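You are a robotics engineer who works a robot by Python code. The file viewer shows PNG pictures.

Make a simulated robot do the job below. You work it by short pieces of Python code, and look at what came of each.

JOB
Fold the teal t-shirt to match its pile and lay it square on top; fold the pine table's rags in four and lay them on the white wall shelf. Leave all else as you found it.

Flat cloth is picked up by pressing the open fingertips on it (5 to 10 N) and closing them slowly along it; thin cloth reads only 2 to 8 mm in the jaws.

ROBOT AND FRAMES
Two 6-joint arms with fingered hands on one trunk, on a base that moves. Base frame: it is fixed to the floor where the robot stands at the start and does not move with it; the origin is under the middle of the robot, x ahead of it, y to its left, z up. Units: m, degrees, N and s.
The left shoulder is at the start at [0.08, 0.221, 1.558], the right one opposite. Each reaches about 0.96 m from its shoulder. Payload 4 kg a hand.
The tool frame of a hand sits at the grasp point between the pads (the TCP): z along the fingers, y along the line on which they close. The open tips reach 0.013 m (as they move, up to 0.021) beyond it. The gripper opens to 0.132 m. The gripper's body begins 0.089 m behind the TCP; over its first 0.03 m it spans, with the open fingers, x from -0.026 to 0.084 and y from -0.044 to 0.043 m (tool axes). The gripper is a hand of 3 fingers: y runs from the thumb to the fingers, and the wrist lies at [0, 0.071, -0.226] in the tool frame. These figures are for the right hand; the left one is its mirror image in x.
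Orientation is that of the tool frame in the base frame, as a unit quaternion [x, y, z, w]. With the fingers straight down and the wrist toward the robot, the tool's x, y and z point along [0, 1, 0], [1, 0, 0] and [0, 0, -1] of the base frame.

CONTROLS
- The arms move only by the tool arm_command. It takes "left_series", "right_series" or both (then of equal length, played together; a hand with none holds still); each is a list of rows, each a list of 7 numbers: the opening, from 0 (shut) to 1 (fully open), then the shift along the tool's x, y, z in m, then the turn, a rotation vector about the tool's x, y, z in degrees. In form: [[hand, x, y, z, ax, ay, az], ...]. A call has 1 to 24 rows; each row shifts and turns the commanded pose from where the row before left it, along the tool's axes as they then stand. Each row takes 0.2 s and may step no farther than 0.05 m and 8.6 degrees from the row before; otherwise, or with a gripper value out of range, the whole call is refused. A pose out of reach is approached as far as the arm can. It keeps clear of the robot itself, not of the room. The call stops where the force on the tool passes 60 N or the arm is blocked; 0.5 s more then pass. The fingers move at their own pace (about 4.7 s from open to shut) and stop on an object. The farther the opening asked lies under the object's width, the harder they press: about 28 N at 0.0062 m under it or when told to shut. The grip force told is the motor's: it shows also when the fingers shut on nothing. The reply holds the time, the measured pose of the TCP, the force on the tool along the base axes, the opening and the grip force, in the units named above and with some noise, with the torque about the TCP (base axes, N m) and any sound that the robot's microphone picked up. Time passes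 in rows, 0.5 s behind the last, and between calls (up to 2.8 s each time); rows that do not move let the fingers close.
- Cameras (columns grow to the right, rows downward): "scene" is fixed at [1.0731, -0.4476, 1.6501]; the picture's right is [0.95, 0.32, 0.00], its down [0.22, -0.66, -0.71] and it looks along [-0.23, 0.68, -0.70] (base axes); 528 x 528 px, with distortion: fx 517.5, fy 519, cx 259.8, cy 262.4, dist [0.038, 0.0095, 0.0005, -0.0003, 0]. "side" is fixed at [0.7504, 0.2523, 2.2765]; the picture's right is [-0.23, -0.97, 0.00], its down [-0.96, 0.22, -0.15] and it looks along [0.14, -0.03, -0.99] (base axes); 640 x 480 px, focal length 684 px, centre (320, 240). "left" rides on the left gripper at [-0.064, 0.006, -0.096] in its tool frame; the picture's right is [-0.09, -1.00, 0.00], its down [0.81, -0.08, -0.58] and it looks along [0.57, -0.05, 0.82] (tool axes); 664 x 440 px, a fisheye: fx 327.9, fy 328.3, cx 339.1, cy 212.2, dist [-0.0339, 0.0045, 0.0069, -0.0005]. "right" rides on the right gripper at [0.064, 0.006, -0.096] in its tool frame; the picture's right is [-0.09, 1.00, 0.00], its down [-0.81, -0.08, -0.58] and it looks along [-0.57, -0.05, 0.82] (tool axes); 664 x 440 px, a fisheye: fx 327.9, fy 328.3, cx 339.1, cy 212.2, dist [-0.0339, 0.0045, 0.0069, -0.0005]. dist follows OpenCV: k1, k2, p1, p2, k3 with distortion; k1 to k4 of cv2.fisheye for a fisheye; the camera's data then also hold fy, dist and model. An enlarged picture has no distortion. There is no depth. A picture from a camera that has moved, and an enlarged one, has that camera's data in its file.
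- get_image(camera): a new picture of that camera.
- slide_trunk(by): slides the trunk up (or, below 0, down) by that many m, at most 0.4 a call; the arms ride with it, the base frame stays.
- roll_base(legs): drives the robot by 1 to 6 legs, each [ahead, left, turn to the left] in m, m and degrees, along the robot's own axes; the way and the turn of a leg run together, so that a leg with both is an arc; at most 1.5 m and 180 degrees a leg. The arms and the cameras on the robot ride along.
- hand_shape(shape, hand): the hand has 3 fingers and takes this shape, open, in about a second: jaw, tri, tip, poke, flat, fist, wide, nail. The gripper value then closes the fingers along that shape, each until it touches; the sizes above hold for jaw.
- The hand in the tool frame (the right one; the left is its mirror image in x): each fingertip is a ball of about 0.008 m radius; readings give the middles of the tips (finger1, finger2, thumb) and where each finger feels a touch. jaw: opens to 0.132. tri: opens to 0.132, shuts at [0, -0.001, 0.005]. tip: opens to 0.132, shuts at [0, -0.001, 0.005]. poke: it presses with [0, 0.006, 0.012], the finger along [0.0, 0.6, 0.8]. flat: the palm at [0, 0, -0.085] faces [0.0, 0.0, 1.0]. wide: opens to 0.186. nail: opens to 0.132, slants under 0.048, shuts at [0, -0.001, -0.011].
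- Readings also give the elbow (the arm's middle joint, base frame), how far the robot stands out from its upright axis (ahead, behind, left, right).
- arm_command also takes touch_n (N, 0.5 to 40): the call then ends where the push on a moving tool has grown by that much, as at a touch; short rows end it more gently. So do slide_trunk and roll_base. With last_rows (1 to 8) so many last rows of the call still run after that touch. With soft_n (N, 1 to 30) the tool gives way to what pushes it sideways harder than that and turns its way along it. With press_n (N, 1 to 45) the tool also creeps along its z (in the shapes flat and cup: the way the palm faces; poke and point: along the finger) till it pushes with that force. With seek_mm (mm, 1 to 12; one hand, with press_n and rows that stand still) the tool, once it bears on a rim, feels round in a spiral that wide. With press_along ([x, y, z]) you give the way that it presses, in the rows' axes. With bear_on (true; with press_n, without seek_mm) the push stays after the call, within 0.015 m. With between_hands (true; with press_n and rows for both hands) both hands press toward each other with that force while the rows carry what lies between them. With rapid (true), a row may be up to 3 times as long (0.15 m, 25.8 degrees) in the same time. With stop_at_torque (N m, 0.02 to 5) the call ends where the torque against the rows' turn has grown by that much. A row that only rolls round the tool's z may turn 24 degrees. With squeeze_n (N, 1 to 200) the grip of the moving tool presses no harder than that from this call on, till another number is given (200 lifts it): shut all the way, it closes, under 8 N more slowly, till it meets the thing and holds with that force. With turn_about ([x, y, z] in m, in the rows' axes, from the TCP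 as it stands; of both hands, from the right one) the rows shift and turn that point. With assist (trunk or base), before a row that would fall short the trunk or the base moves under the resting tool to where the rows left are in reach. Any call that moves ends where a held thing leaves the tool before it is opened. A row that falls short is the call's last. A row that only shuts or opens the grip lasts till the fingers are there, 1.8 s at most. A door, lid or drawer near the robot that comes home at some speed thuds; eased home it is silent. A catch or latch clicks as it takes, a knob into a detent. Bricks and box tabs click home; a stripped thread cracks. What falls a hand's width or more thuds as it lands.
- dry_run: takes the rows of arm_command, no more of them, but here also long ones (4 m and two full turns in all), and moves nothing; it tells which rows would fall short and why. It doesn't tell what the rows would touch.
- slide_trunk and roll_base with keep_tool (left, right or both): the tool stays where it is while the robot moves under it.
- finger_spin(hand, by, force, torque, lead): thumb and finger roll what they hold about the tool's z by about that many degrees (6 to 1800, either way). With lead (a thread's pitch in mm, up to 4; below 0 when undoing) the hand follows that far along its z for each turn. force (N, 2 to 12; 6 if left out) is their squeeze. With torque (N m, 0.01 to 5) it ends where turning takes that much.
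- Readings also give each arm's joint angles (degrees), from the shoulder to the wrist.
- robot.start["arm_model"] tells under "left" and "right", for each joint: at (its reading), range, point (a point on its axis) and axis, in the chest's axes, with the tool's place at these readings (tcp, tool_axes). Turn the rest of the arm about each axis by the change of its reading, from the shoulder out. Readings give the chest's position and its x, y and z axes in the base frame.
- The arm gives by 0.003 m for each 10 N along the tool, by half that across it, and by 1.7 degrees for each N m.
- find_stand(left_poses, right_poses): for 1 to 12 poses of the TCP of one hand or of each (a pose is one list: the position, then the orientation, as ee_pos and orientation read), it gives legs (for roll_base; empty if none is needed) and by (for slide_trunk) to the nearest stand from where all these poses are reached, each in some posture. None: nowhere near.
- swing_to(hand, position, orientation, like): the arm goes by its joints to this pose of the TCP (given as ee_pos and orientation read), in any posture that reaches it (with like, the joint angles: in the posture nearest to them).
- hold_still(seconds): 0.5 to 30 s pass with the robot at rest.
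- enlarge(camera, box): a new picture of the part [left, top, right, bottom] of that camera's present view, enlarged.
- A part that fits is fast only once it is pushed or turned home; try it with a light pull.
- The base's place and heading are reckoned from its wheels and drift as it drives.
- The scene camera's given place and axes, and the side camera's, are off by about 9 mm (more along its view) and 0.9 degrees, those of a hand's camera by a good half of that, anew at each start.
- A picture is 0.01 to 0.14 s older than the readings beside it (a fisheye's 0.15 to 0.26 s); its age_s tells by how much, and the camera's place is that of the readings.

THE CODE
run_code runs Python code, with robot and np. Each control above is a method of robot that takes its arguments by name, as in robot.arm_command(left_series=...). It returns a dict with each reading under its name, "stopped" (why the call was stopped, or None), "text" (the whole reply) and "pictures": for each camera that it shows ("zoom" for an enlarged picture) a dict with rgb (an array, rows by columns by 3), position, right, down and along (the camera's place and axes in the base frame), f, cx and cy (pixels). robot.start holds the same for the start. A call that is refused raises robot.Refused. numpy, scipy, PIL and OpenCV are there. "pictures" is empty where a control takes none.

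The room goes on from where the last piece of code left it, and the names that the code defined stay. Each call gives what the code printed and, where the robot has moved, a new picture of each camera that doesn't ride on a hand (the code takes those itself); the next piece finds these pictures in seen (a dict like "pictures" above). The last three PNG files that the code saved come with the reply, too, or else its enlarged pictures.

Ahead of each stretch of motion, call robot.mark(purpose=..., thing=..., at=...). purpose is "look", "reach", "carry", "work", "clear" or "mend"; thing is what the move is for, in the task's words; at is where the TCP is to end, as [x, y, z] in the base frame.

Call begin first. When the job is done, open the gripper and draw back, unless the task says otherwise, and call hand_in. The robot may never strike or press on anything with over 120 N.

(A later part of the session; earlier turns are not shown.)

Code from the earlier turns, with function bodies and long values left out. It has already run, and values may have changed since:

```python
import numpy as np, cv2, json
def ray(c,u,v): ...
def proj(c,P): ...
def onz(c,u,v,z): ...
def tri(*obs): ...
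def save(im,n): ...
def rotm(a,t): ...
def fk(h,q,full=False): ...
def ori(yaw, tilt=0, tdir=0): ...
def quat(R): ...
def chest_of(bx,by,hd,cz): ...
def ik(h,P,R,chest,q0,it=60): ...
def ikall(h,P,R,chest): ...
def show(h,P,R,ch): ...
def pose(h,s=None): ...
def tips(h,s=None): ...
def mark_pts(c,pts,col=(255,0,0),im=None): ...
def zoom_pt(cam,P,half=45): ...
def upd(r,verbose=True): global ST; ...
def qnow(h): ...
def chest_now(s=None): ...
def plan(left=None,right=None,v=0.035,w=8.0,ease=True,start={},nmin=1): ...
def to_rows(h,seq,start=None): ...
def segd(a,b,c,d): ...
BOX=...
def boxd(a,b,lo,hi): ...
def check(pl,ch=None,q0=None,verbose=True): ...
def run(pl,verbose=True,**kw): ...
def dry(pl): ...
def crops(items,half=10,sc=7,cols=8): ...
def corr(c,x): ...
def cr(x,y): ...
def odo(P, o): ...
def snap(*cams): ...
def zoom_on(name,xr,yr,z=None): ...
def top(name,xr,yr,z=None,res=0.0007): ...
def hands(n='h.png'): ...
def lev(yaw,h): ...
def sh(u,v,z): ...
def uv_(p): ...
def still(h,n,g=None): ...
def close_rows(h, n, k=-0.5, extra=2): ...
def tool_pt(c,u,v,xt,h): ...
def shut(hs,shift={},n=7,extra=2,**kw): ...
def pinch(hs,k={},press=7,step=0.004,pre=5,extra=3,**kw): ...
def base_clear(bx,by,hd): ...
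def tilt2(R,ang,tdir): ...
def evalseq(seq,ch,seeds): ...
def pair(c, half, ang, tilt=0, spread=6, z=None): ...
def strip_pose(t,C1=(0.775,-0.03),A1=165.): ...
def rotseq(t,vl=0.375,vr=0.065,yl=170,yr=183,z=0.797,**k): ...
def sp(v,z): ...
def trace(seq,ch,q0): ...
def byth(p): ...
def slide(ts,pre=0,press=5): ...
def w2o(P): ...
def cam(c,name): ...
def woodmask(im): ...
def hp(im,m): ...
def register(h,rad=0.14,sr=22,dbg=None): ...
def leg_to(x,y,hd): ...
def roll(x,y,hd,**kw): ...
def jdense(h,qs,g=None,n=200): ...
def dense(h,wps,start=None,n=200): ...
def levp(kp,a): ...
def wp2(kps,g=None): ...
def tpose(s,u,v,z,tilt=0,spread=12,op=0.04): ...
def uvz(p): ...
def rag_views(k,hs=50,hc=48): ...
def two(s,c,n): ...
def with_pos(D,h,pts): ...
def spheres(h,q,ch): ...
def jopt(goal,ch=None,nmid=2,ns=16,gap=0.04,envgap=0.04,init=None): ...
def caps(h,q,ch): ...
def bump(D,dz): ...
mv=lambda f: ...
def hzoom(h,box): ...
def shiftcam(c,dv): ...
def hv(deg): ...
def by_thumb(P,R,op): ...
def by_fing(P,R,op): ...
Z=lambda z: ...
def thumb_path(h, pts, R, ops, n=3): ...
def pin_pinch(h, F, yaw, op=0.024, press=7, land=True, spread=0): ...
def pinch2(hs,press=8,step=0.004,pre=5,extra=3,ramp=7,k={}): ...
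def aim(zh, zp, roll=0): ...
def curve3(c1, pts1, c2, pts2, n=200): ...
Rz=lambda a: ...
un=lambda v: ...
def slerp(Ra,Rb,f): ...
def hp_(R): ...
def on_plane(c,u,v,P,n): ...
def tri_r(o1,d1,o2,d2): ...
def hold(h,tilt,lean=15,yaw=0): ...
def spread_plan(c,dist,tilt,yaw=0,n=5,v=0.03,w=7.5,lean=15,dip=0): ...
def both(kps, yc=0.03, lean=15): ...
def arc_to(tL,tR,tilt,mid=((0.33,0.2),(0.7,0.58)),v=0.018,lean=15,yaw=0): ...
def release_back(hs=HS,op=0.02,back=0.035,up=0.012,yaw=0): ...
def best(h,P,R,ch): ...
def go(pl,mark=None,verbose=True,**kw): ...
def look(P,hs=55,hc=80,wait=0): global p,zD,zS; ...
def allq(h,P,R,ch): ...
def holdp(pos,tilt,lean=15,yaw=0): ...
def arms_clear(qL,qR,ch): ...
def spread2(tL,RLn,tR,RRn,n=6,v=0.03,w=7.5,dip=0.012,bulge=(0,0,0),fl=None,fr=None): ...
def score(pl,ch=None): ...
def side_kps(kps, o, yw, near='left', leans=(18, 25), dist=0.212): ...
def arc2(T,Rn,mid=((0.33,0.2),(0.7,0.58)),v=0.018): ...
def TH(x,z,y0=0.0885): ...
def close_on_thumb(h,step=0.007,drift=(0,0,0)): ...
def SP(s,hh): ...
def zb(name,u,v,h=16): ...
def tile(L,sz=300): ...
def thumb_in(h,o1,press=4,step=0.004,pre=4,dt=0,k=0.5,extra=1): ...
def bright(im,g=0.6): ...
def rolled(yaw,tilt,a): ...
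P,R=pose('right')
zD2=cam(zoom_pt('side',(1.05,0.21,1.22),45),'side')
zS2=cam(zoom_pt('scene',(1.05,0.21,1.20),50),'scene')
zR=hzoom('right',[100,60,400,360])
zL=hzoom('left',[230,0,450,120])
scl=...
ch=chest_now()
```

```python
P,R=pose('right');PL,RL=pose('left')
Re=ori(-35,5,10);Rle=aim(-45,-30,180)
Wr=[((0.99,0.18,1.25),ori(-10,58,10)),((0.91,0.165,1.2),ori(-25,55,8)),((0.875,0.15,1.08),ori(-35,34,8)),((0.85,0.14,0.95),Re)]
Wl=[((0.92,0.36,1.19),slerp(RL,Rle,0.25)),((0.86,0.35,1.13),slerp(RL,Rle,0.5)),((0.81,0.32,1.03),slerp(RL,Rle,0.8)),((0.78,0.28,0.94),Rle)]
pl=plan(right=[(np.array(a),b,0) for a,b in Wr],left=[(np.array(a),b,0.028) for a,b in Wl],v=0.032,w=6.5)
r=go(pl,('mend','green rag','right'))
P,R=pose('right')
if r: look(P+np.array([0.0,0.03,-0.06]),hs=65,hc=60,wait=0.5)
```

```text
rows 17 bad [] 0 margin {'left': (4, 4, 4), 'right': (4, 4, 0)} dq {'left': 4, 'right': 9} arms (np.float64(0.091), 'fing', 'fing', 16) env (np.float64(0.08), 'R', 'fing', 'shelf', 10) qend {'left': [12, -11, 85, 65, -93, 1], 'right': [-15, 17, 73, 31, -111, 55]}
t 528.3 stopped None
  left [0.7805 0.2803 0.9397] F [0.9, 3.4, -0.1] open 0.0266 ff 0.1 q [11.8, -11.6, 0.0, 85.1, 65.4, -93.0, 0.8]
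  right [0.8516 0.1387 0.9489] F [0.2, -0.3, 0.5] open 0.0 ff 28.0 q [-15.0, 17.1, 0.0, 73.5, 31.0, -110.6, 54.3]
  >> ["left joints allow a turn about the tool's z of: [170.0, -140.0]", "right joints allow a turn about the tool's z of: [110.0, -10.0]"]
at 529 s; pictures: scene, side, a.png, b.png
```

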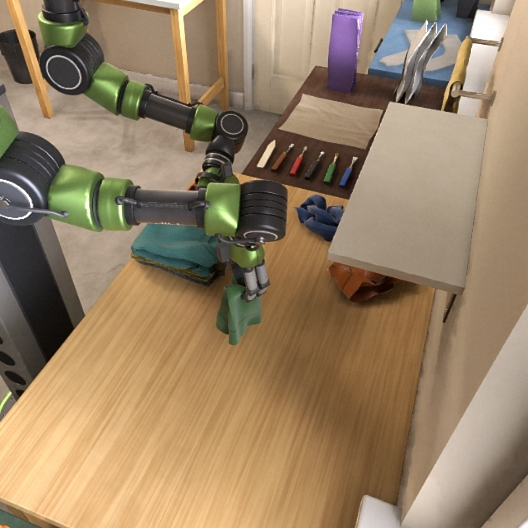

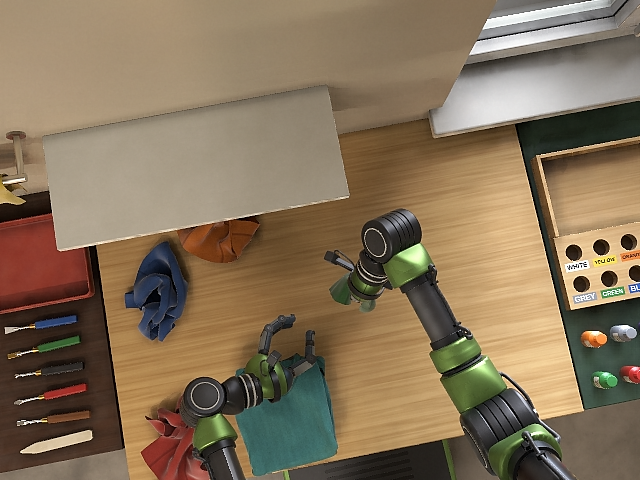

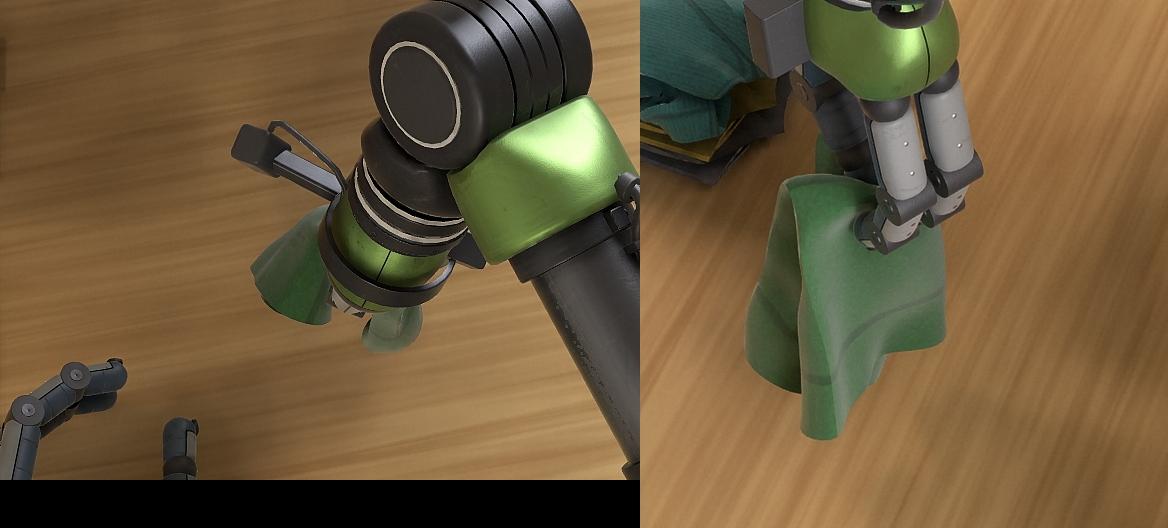

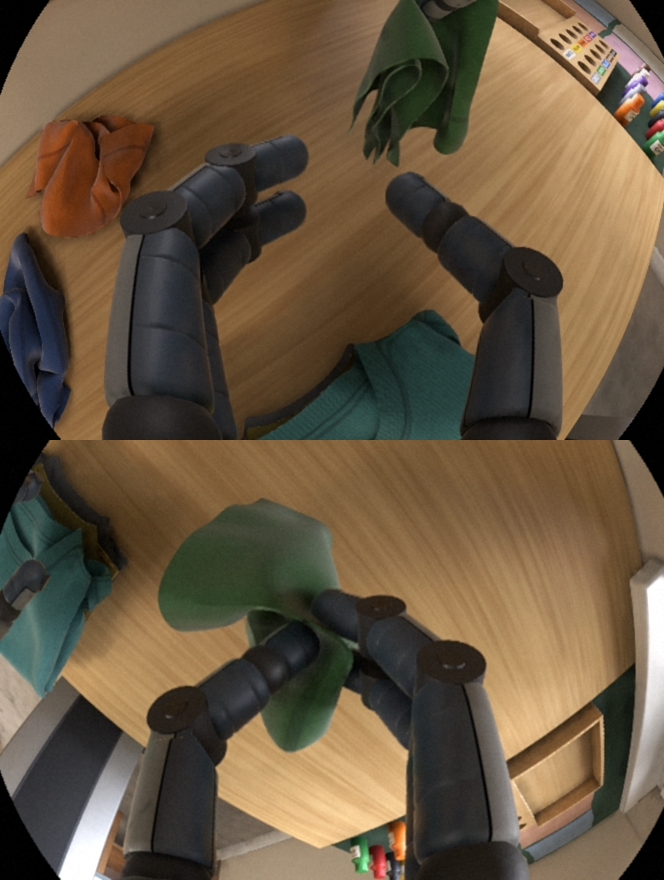

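```python
zL=hzoom('left',[335,0,505,170]);zR=hzoom('right',[130,30,380,280]);zD=cam(zoom_pt('side',(0.84,0.17,0.9),32),'side')
save(bright(zL['rgb'],0.7),'a.png');save(bright(zR['rgb'],0.7),'b.png');save(bright(zD['rgb'],0.7),'c.png')
```

```text
at 529 s; pictures: a.png, b.png, c.png
```

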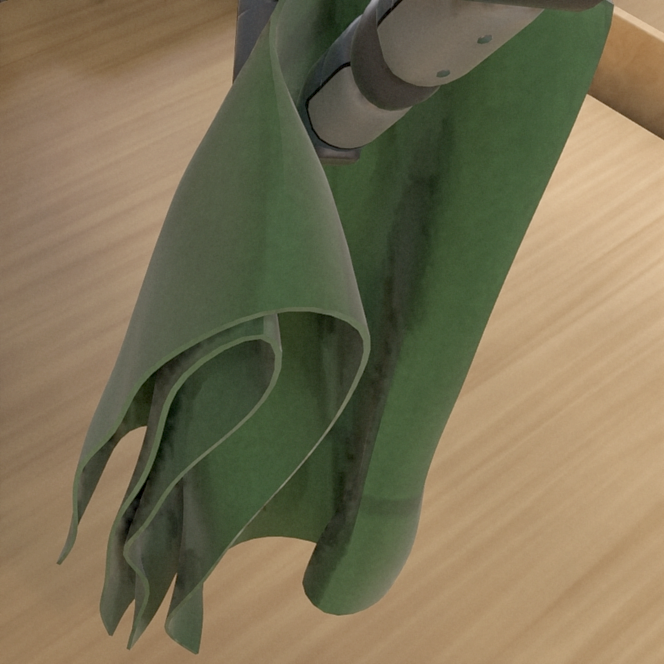

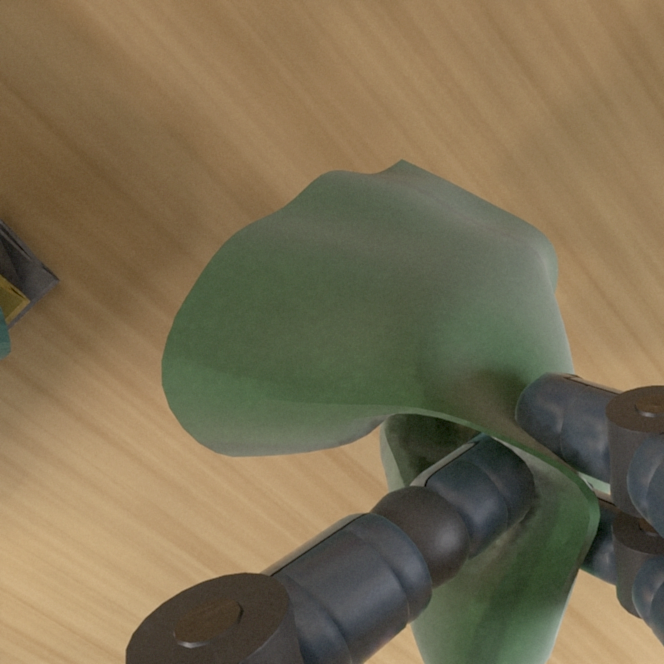

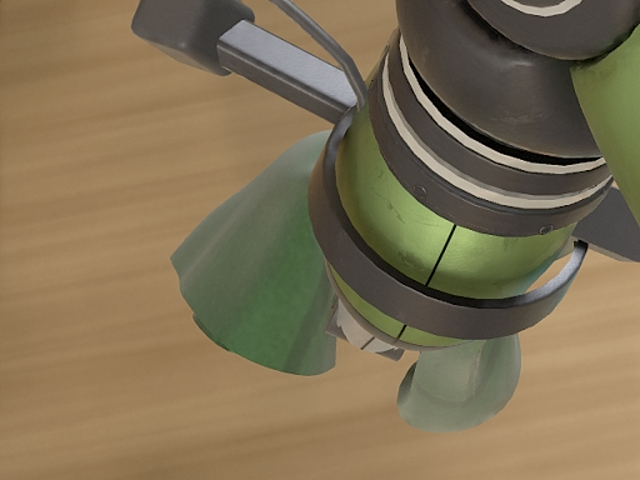

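```python
polyR=[(402,160),(370,174),(330,171),(280,210),(240,230),(200,275),(168,335),(162,380),(180,425),(215,452),(260,456)]
polyD=[(172,258),(180,290),(195,315),(230,350),(270,368),(305,375),(335,367)]
edgeL=[(60,562),(80,470),(120,410),(170,355),(230,322),(290,308),(340,318),(367,350)]
print('R');A=curve3(zL,edgeL,zR,polyR)
print('D');B=curve3(zL,edgeL[1:],zD,polyD)
print(tips('right'))
print(tri((zL,60,562),(zR,402,160)))
```

```text
R
(60, 562) [402. 160.] [0.8557 0.1954 0.8385] 0.0004
(80, 470) [372. 173.] [0.8544 0.1957 0.8759] 0.0001
(120, 410) [281. 209.] [0.842  0.2009 0.9067] 0.0001
(170, 355) [213. 260.] [0.8327 0.2011 0.9267] 0.0
(230, 322) [175. 321.] [0.8243 0.1977 0.9375] 0.0001
(290, 308) [162. 381.] [0.8166 0.1926 0.9426] 0.0
(340, 318) [182. 426.] [0.8105 0.1855 0.9412] 0.0001
(367, 350) [209. 448.] [0.8058 0.1795 0.9348] 0.0001
D
(80, 470) [173. 260.] [0.8476 0.2039 0.8866] 0.0
(120, 410) [179. 285.] [0.8392 0.2045 0.9108] 0.0001
(170, 355) [192. 310.] [0.8312 0.2033 0.9288] 0.0
(230, 322) [214. 334.] [0.8232 0.1994 0.939 ] 0.0
(290, 308) [242. 356.] [0.816  0.1937 0.9435] 0.0
(340, 318) [278. 370.] [0.8105 0.1853 0.9411] 0.0
(367, 350) [325. 370.] [0.8083 0.1729 0.9299] 0.0
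[[0.8644 0.1445 0.9439]
 [0.8498 0.1257 0.9424]
 [0.8462 0.1435 0.9431]]
(array([0.8557, 0.1954, 0.8385]), [0.0004, 0.0004])
at 529 s; pictures: none, as the robot has not moved
```

```python
def Rzy(z,y):
    z=un(np.array(z,float));y=np.array(y,float);y=un(y-z*(y@z));return np.stack([np.cross(y,z),y,z],1)
def dirv(h,pt): return np.array([np.cos(np.radians(pt))*np.cos(np.radians(h)),np.cos(np.radians(pt))*np.sin(np.radians(h)),np.sin(np.radians(pt))])
def clear2(qL,qR,ch):
    A=caps('left',qL,ch);B=caps('right',qR,ch)
    return min((round(segd(a[1],a[2],b[1],b[2])-a[3]-b[3],3),a[0],b[0]) for a in A for b in B)
n=np.array([0.66,0.66,0.35]);G=np.array([0.835,0.181,0.920]);ch=chest_now()
for h_ in (-25,-35,-45):
  for pt in (-5,-15,-25,-35):
    R=Rzy(dirv(h_,pt),n);q,e=ik('left',G-R[:,2]*0.005,R,ch,qnow('left'));print(h_,pt,'mis',round(np.degrees(np.arcsin(un(n)@R[:,2]))),np.round(q).astype(int),round(e,3),clear2(q,qnow('right'),ch))
```

```text
-25 -5 mis 17 [-17  -8  65  97 -43 -43] 0.0 (np.float64(0.016), 'fing', 'fing')
-25 -15 mis 13 [-18 -10  76  75 -43 -17] 0.0 (np.float64(0.015), 'fing', 'fing')
-25 -25 mis 8 [-19 -10  83  57 -49   5] 0.0 (np.float64(0.011), 'fing', 'fing')
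-25 -35 mis 3 [-19  -8  87  46 -58  21] 0.0 (np.float64(0.007), 'fing', 'fing')
-35 -5 mis 8 [-10  -4  61  88 -59 -42] 0.0 (np.float64(0.017), 'fing', 'fing')
-35 -15 mis 4 [-11  -7  72  74 -58 -22] 0.0 (np.float64(0.017), 'fing', 'fing')
-35 -25 mis 0 [-12  -7  79  61 -62  -4] 0.0 (np.float64(0.014), 'fing', 'fing')
-35 -35 mis -4 [-14  -6  84  52 -68  12] 0.0 (np.float64(0.01), 'fing', 'fing')
-45 -5 mis -2 [ -4   1  55  81 -72 -44] 0.0 (np.float64(0.019), 'fing', 'fing')
-45 -15 mis -5 [ -5  -2  66  71 -72 -26] 0.0 (np.float64(0.018), 'fing', 'fing')
-45 -25 mis -9 [ -7  -3  74  62 -74 -10] 0.0 (np.float64(0.017), 'fing', 'fing')
-45 -35 mis -12 [ -9  -2  79  55 -78   5] 0.0 (np.float64(0.013), 'fing', 'fing')
at 529 s; pictures: none, as the robot has not moved
```

```python
Rg=Rzy(dirv(-38,-30),n);Gt=G-Rg[:,2]*0.005;PL,RL=pose('left')
pl=plan(left=[(Gt-Rg[:,2]*0.055+np.array([0,0.004,-0.004]),slerp(RL,Rg,0.8),0.038),(Gt-Rg[:,2]*0.03,Rg,0.04),(Gt,Rg,0.04)],v=0.018,w=6)
r=go(pl,('reach','green rag'))
if r: look(G,hs=50,hc=55,wait=0);zL=hzoom('left',[220,20,500,300]);save(bright(zL['rgb'],0.7),'c.png')
```

```text
rows 9 bad [] 0 margin {'left': (24, 4, 0)} dq {'left': 4} arms (np.float64(0.013), 'fing', 'fing', 8) env (np.float64(0.088), 'L', 'fing', 'pile', 0) qend {'left': [-11, -6, 80, 57, -68, 2]}
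t 531.4 stopped None
  left [0.8313 0.1829 0.9225] F [0.1, 3.7, -1.5] open 0.038 ff 0.0 q [-11.6, -6.4, 0.0, 81.3, 56.9, -68.1, 2.2]
  right [0.8515 0.1391 0.9489] F [0.1, -0.4, 0.3] open 0.0 ff 28.1 q [-15.1, 17.0, 0.0, 73.5, 31.1, -110.6, 54.4]
  >> ["left joints allow a turn about the tool's z of: [210.0, -110.0]"]
at 532 s; pictures: scene, side, a.png, b.png, c.png
```

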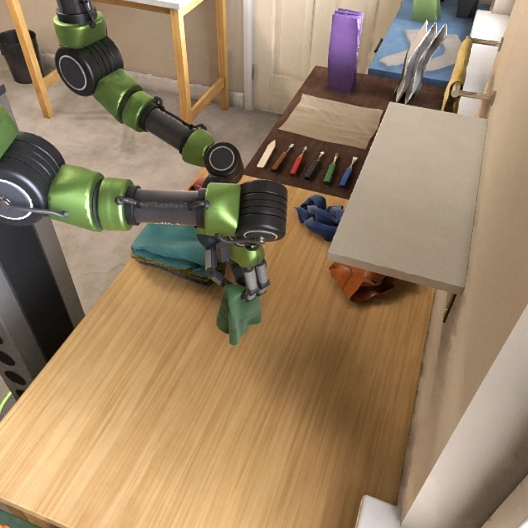

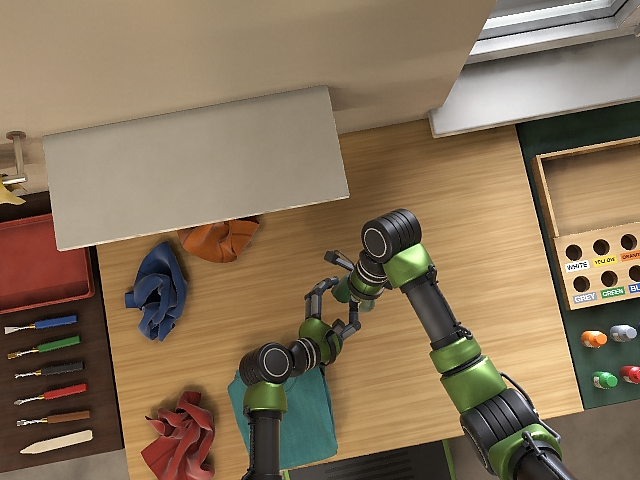

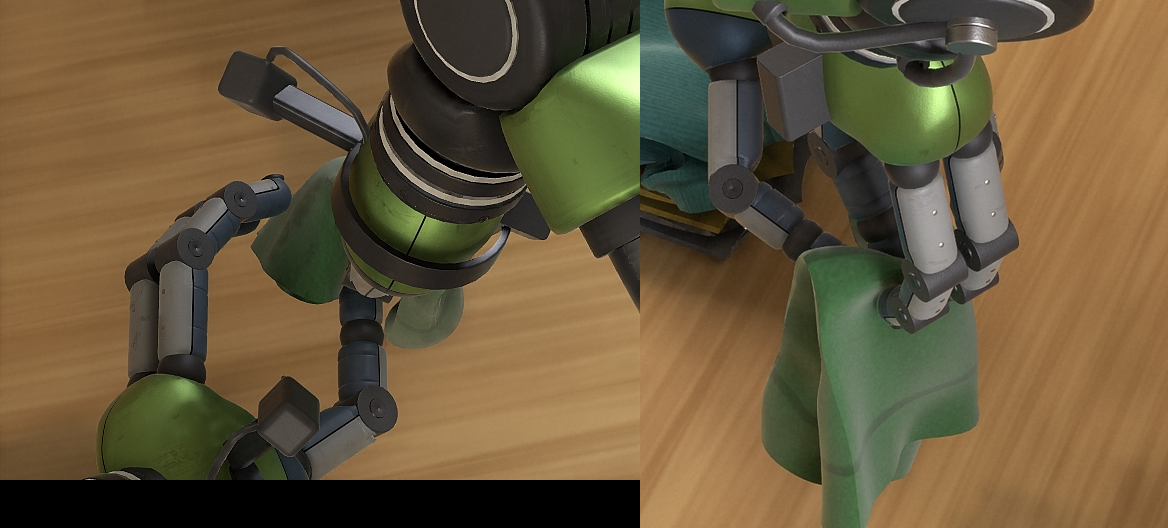

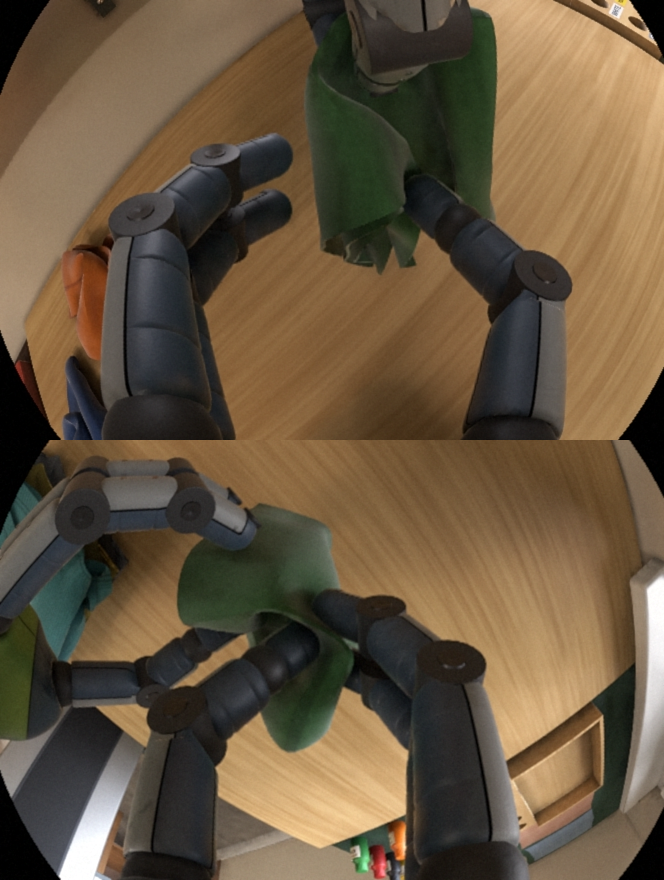

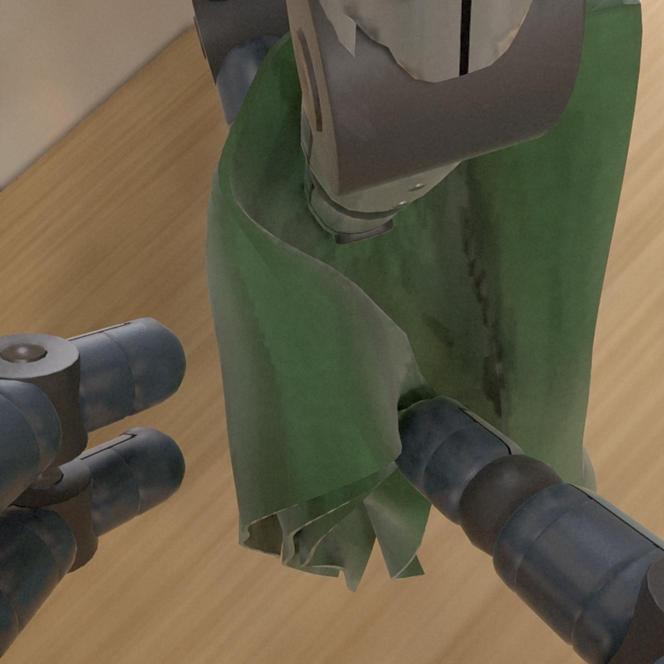

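```python
zL=hzoom('left',[350,130,470,280]);save(bright(zL['rgb'],0.6),'a.png')
zR=hzoom('right',[150,110,310,270]);save(bright(zR['rgb'],0.6),'b.png')
zD=cam(zoom_pt('side',(0.825,0.17,0.92),20),'side');save(bright(zD['rgb'],0.7),'c.png')
print(tips('left'))
```

```text
[[0.8574 0.1904 0.9378]
 [0.8542 0.2043 0.9184]
 [0.8137 0.1616 0.9105]]
at 532 s; pictures: a.png, b.png, c.png
```

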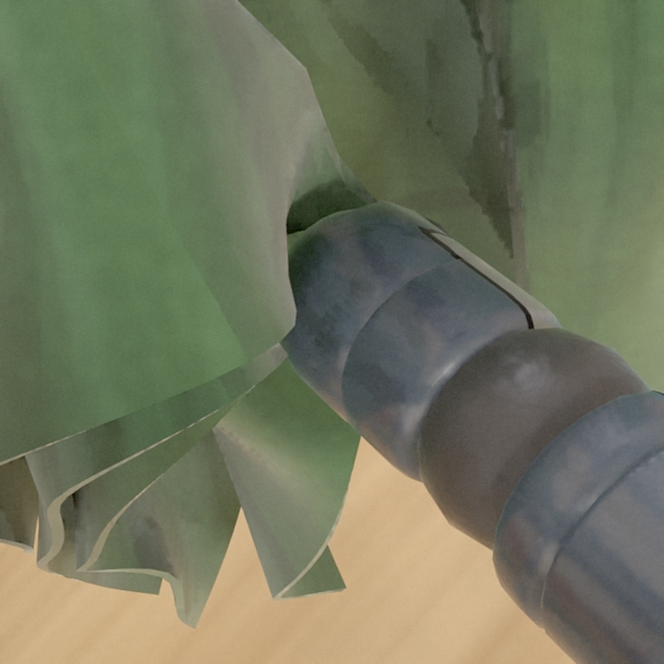

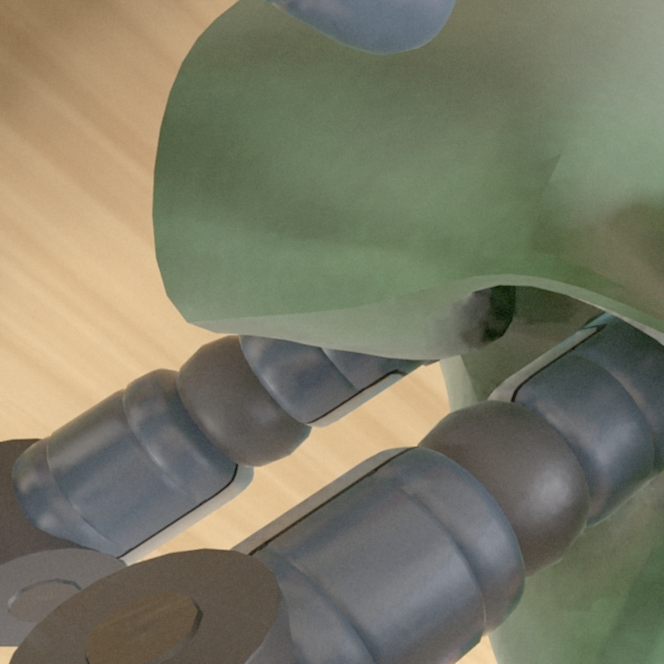

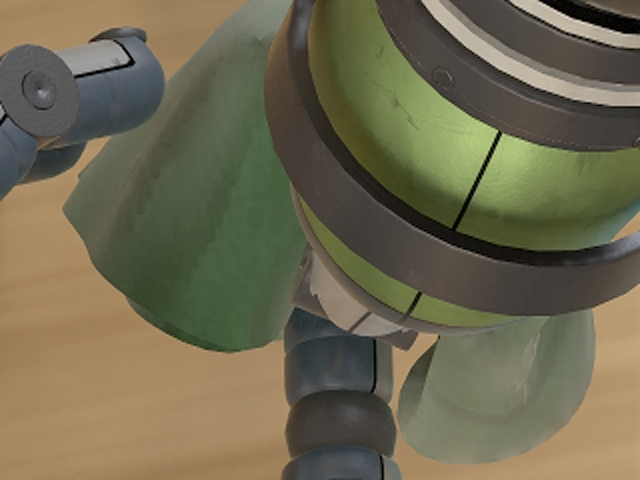

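```python
Y=Rg[:,1];Zg=Rg[:,2]
W=[(Gt-Zg*0.018-Y*0.002,0.044),(Gt-Zg*0.03-Y*0.007,0.054),(Gt-Zg*0.028-Y*0.011,0.058),(Gt-Zg*0.012-Y*0.011,0.058),(Gt+Zg*0.002-Y*0.009,0.056)]
pl=plan(left=[(a,Rg,o) for a,o in W],v=0.009,w=6)
r=go(pl,('mend','green rag'))
if r: look(G,hs=35,hc=55,wait=0);zL=hzoom('left',[240,40,520,320]);save(bright(zL['rgb'],0.7),'c.png')
```

```text
rows 10 bad [] 0 margin {'left': (45, 4, 2)} dq {'left': 2} arms (np.float64(0.01), 'fing', 'fing', 9) env (np.float64(0.088), 'R', 'palm', 'shelf', 0) qend {'left': [-13, -6, 80, 57, -67, 2]}
t 534.5 stopped None
  left [0.8268 0.1771 0.9185] F [0.6, 3.4, -1.4] open 0.0547 ff 0.0 q [-12.8, -6.7, 0.0, 80.8, 57.2, -66.7, 2.1]
  right [0.8516 0.1389 0.9491] F [0.6, 0.0, 0.1] open 0.0 ff 28.3 q [-15.0, 17.0, 0.0, 73.6, 31.1, -110.6, 54.4]
  >> ["left joints allow a turn about the tool's z of: [220.0, -110.0]"]
at 534 s; pictures: scene, side, a.png, b.png, c.png
```

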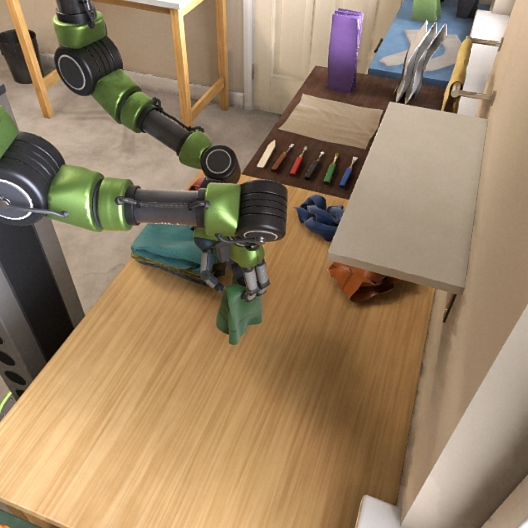

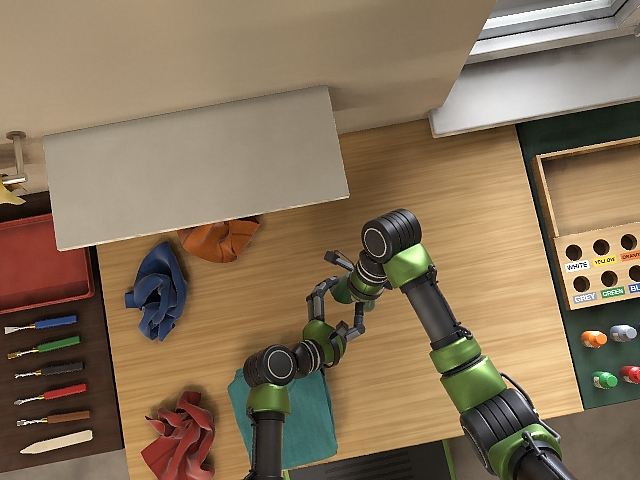

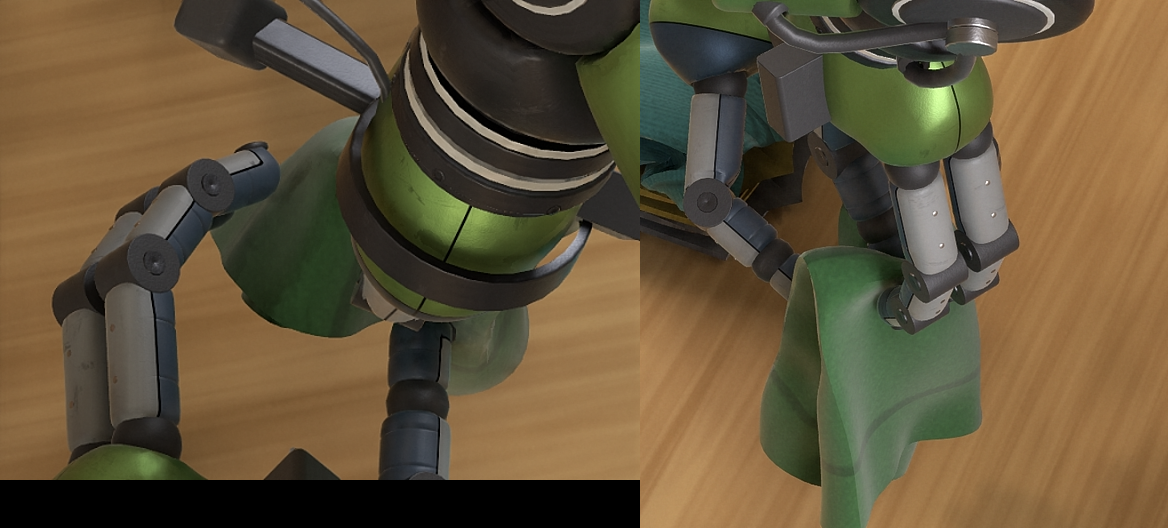

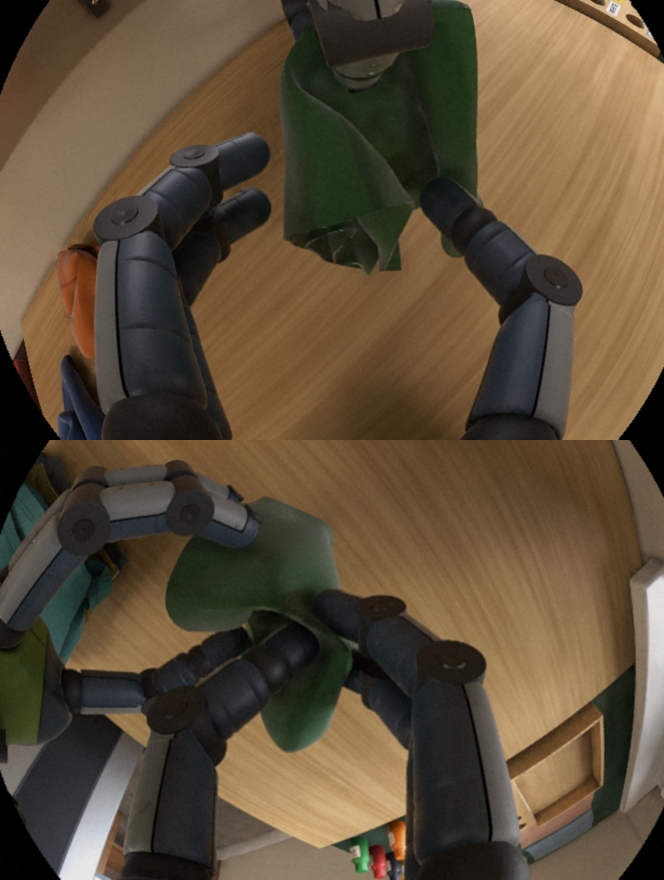

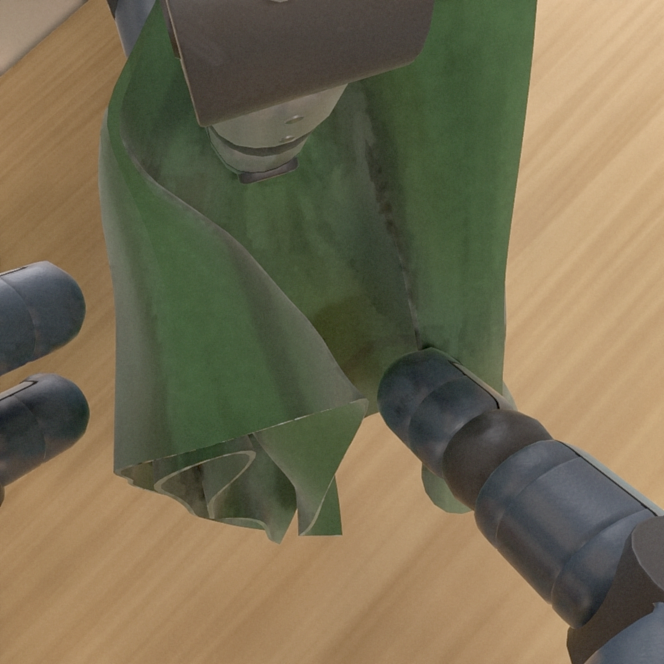

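```python
robot.mark(purpose='reach',thing='green rag',at=np.round(Gt,3).tolist())
r=shut(['left'],{'left':Y*0.009},n=10)
look(G,hs=45,hc=55,wait=0);zL=hzoom('left',[220,20,500,300]);save(bright(zL['rgb'],0.7),'c.png')
```

```text
t 538.2 stopped None
  left [0.833  0.1829 0.921 ] F [1.4, 3.0, -0.6] open 0.0129 ff 27.9 q [-11.6, -6.1, 0.0, 80.7, 57.0, -68.0, 1.8]
  right [0.8516 0.1389 0.9491] F [0.2, -0.2, 0.2] open 0.0 ff 27.4 q [-15.0, 17.0, 0.0, 73.5, 31.1, -110.6, 54.4]
left [[-0.0115, 0.0084, 0.003], [0.0117, 0.0084, 0.0027], [0.0004, -0.0077, -0.0004]]
at 539 s; pictures: scene, side, a.png, b.png, c.png
```

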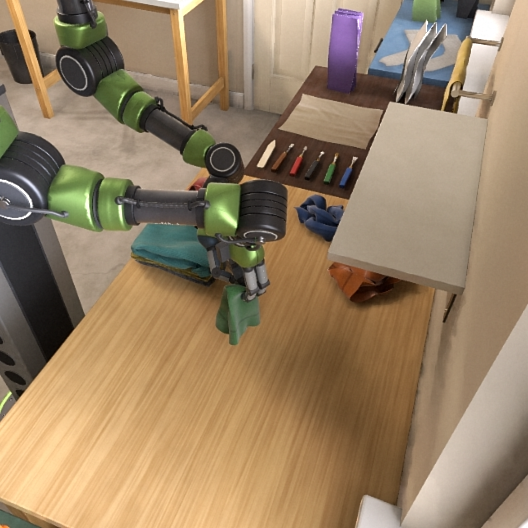

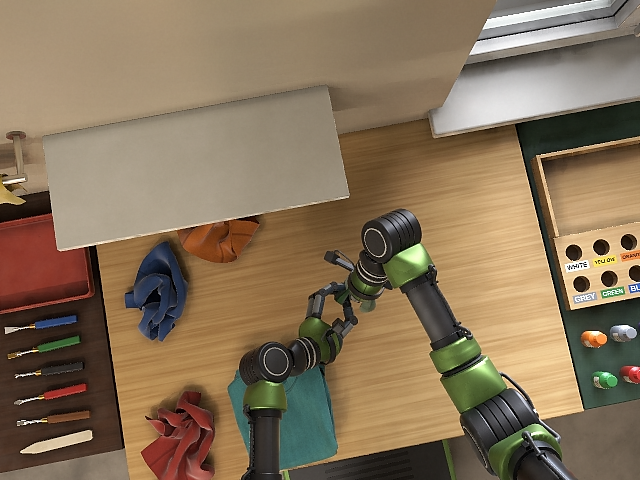

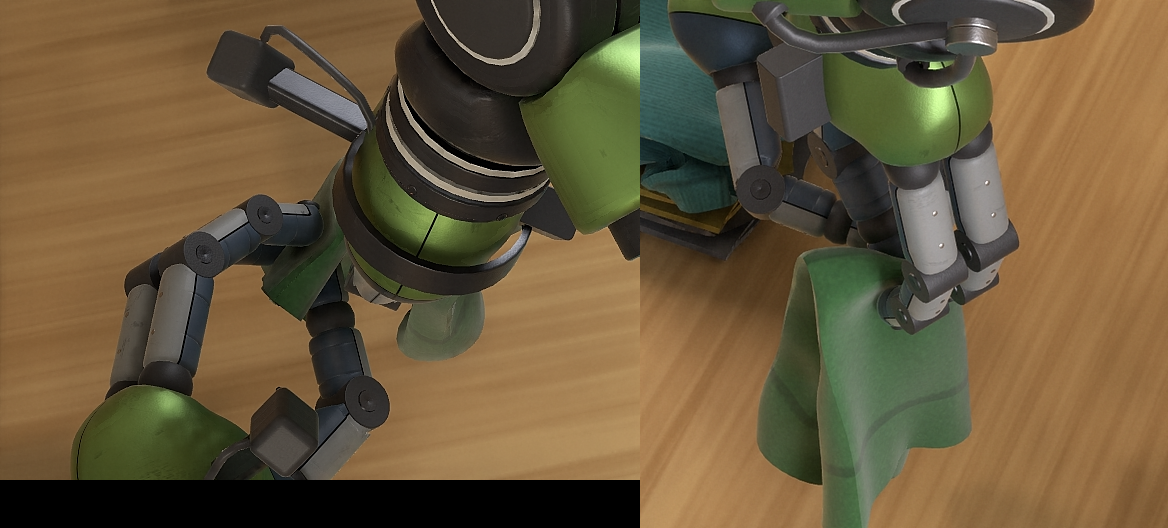

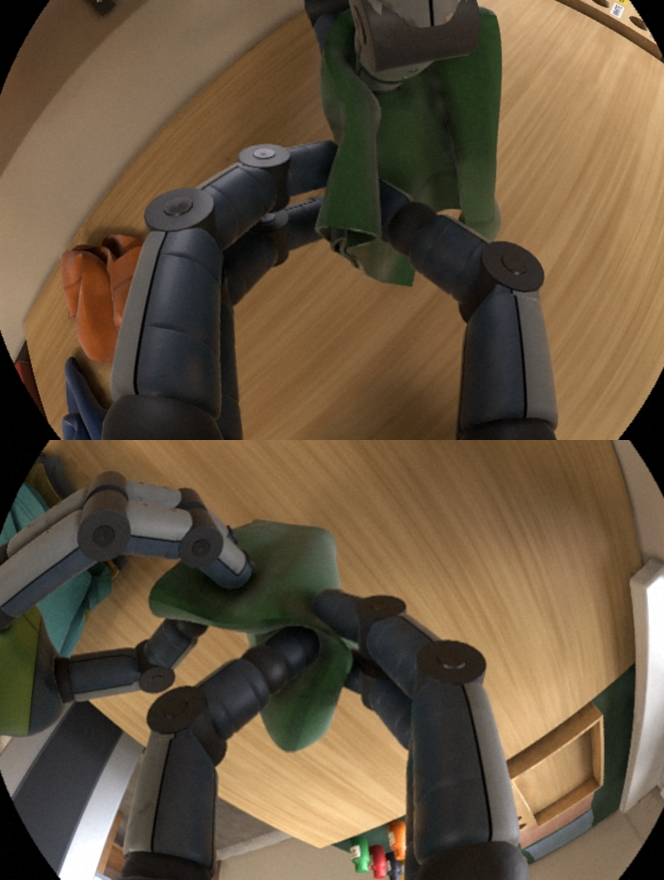

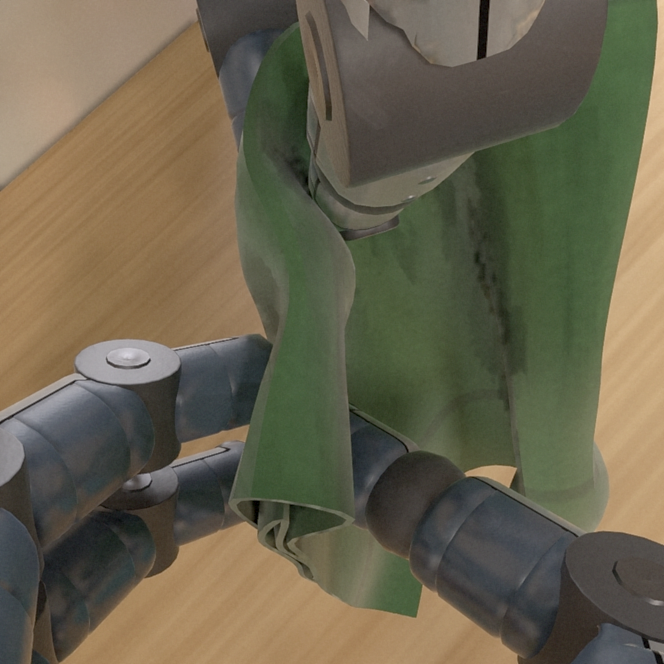

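```python
P,R=pose('right');PL,RL=pose('left')
R1=hold('right',14,16,-18);L1=hold('left',14,47,8)
pr=np.array([0.852,0.135,0.948]);plf=np.array([0.848,0.189,0.936])
pl=plan(right=[((P+pr)/2,slerp(R,R1,0.5),0),(pr,R1,0)],left=[(np.array([0.84,0.188,0.928]),slerp(RL,L1,0.5),0),(plf,L1,0)],v=0.01,w=6)
r=go(pl,('mend','green rag','left'))
if r: look(np.array([0.85,0.15,0.9]),hs=55,hc=55,wait=0)
```

```text
rows 7 bad [] 0 margin {'left': (13, 4, 6), 'right': (5, 4, 0)} dq {'left': 7, 'right': 4} arms (np.float64(0.009), 'cam', 'cam', 6) env (np.float64(0.084), 'L', 'fore', 'shelf', 6) qend {'left': [-7, 12, 67, 43, -102, -7], 'right': [-13, 10, 82, 26, -108, 28]}
t 540.5 stopped None
  left [0.8482 0.1889 0.937 ] F [-0.2, 3.0, -0.8] open 0.0129 ff 28.2 q [-6.8, 11.4, 0.0, 68.4, 43.6, -102.4, -7.2]
  right [0.852  0.135  0.9484] F [0.6, 0.7, 0.1] open 0.0 ff 27.2 q [-13.5, 9.4, 0.0, 83.6, 25.4, -108.4, 28.6]
  >> ["left joints allow a turn about the tool's z of: [160.0, -170.0]", "right joints allow a turn about the tool's z of: [140.0, -210.0]"]
at 542 s; pictures: scene, side, a.png, b.png
```

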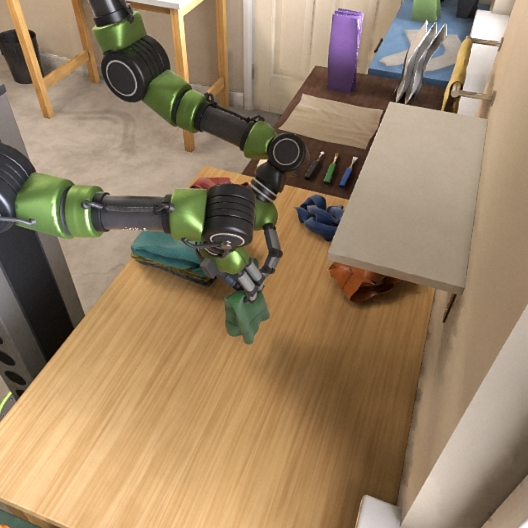

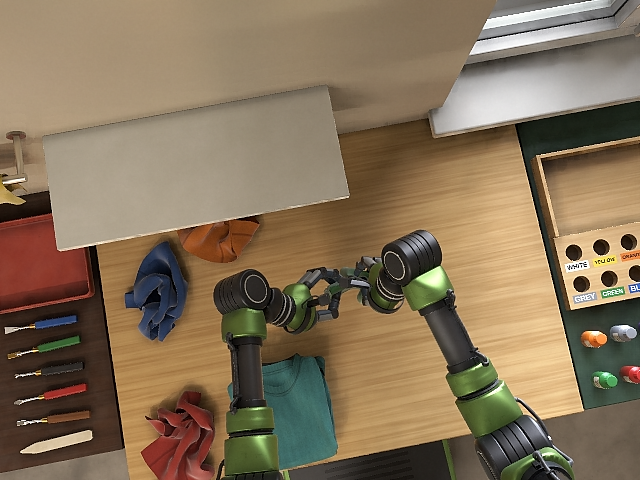

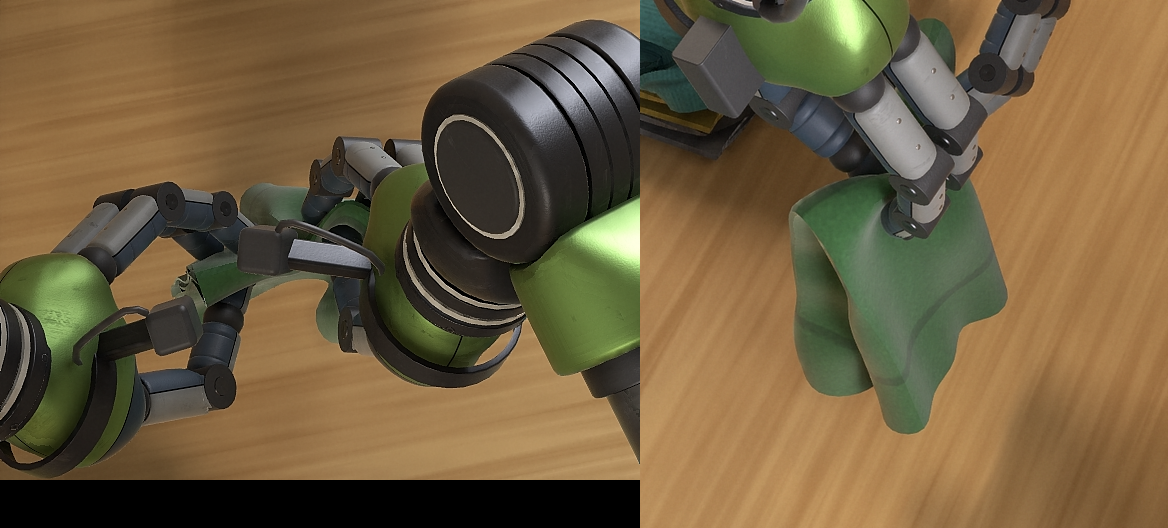

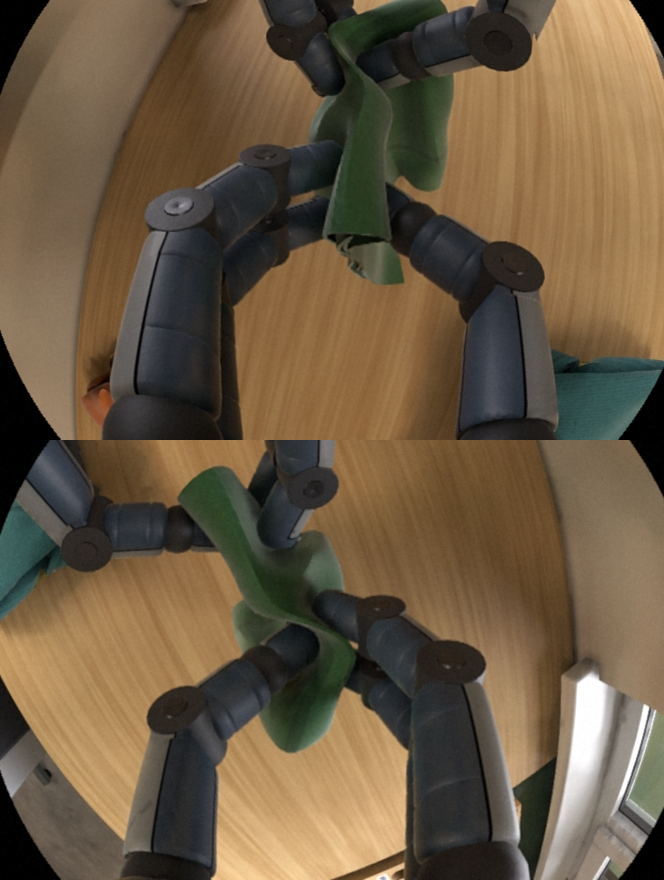

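```python
P,R=pose('right')
seq=[(P-Z(0.002*i/4),R,o/0.132) for i,o in enumerate([0.008,0.016,0.022,0.024,0.024])]
r=go({'right':seq},('mend','green rag'))
if r: look(np.array([0.85,0.14,0.9]),hs=55,hc=55,wait=0);zR=hzoom('right',[190,60,490,360]);save(bright(zR['rgb'],0.7),'c.png')
```

```text
rows 5 bad [] 0 margin {'right': (7, 4, 0)} dq {'right': 1} arms (np.float64(0.011), 'cam', 'cam', 0) env (np.float64(0.087), 'L', 'fore', 'shelf', 0) qend {'right': [-13, 10, 82, 25, -108, 28]}
t 544.6 stopped None
  left [0.8483 0.1888 0.937 ] F [0.0, 2.3, -0.7] open 0.0129 ff 27.9 q [-6.9, 11.5, 0.0, 68.4, 43.6, -102.4, -7.2]
  right [0.8517 0.1351 0.9463] F [0.8, 0.2, 0.3] open 0.0232 ff 0.0 q [-13.5, 9.4, 0.0, 83.2, 25.4, -108.1, 28.5]
  >> ["right joints allow a turn about the tool's z of: [140.0, -200.0]"]
at 545 s; pictures: scene, side, a.png, b.png, c.png
```

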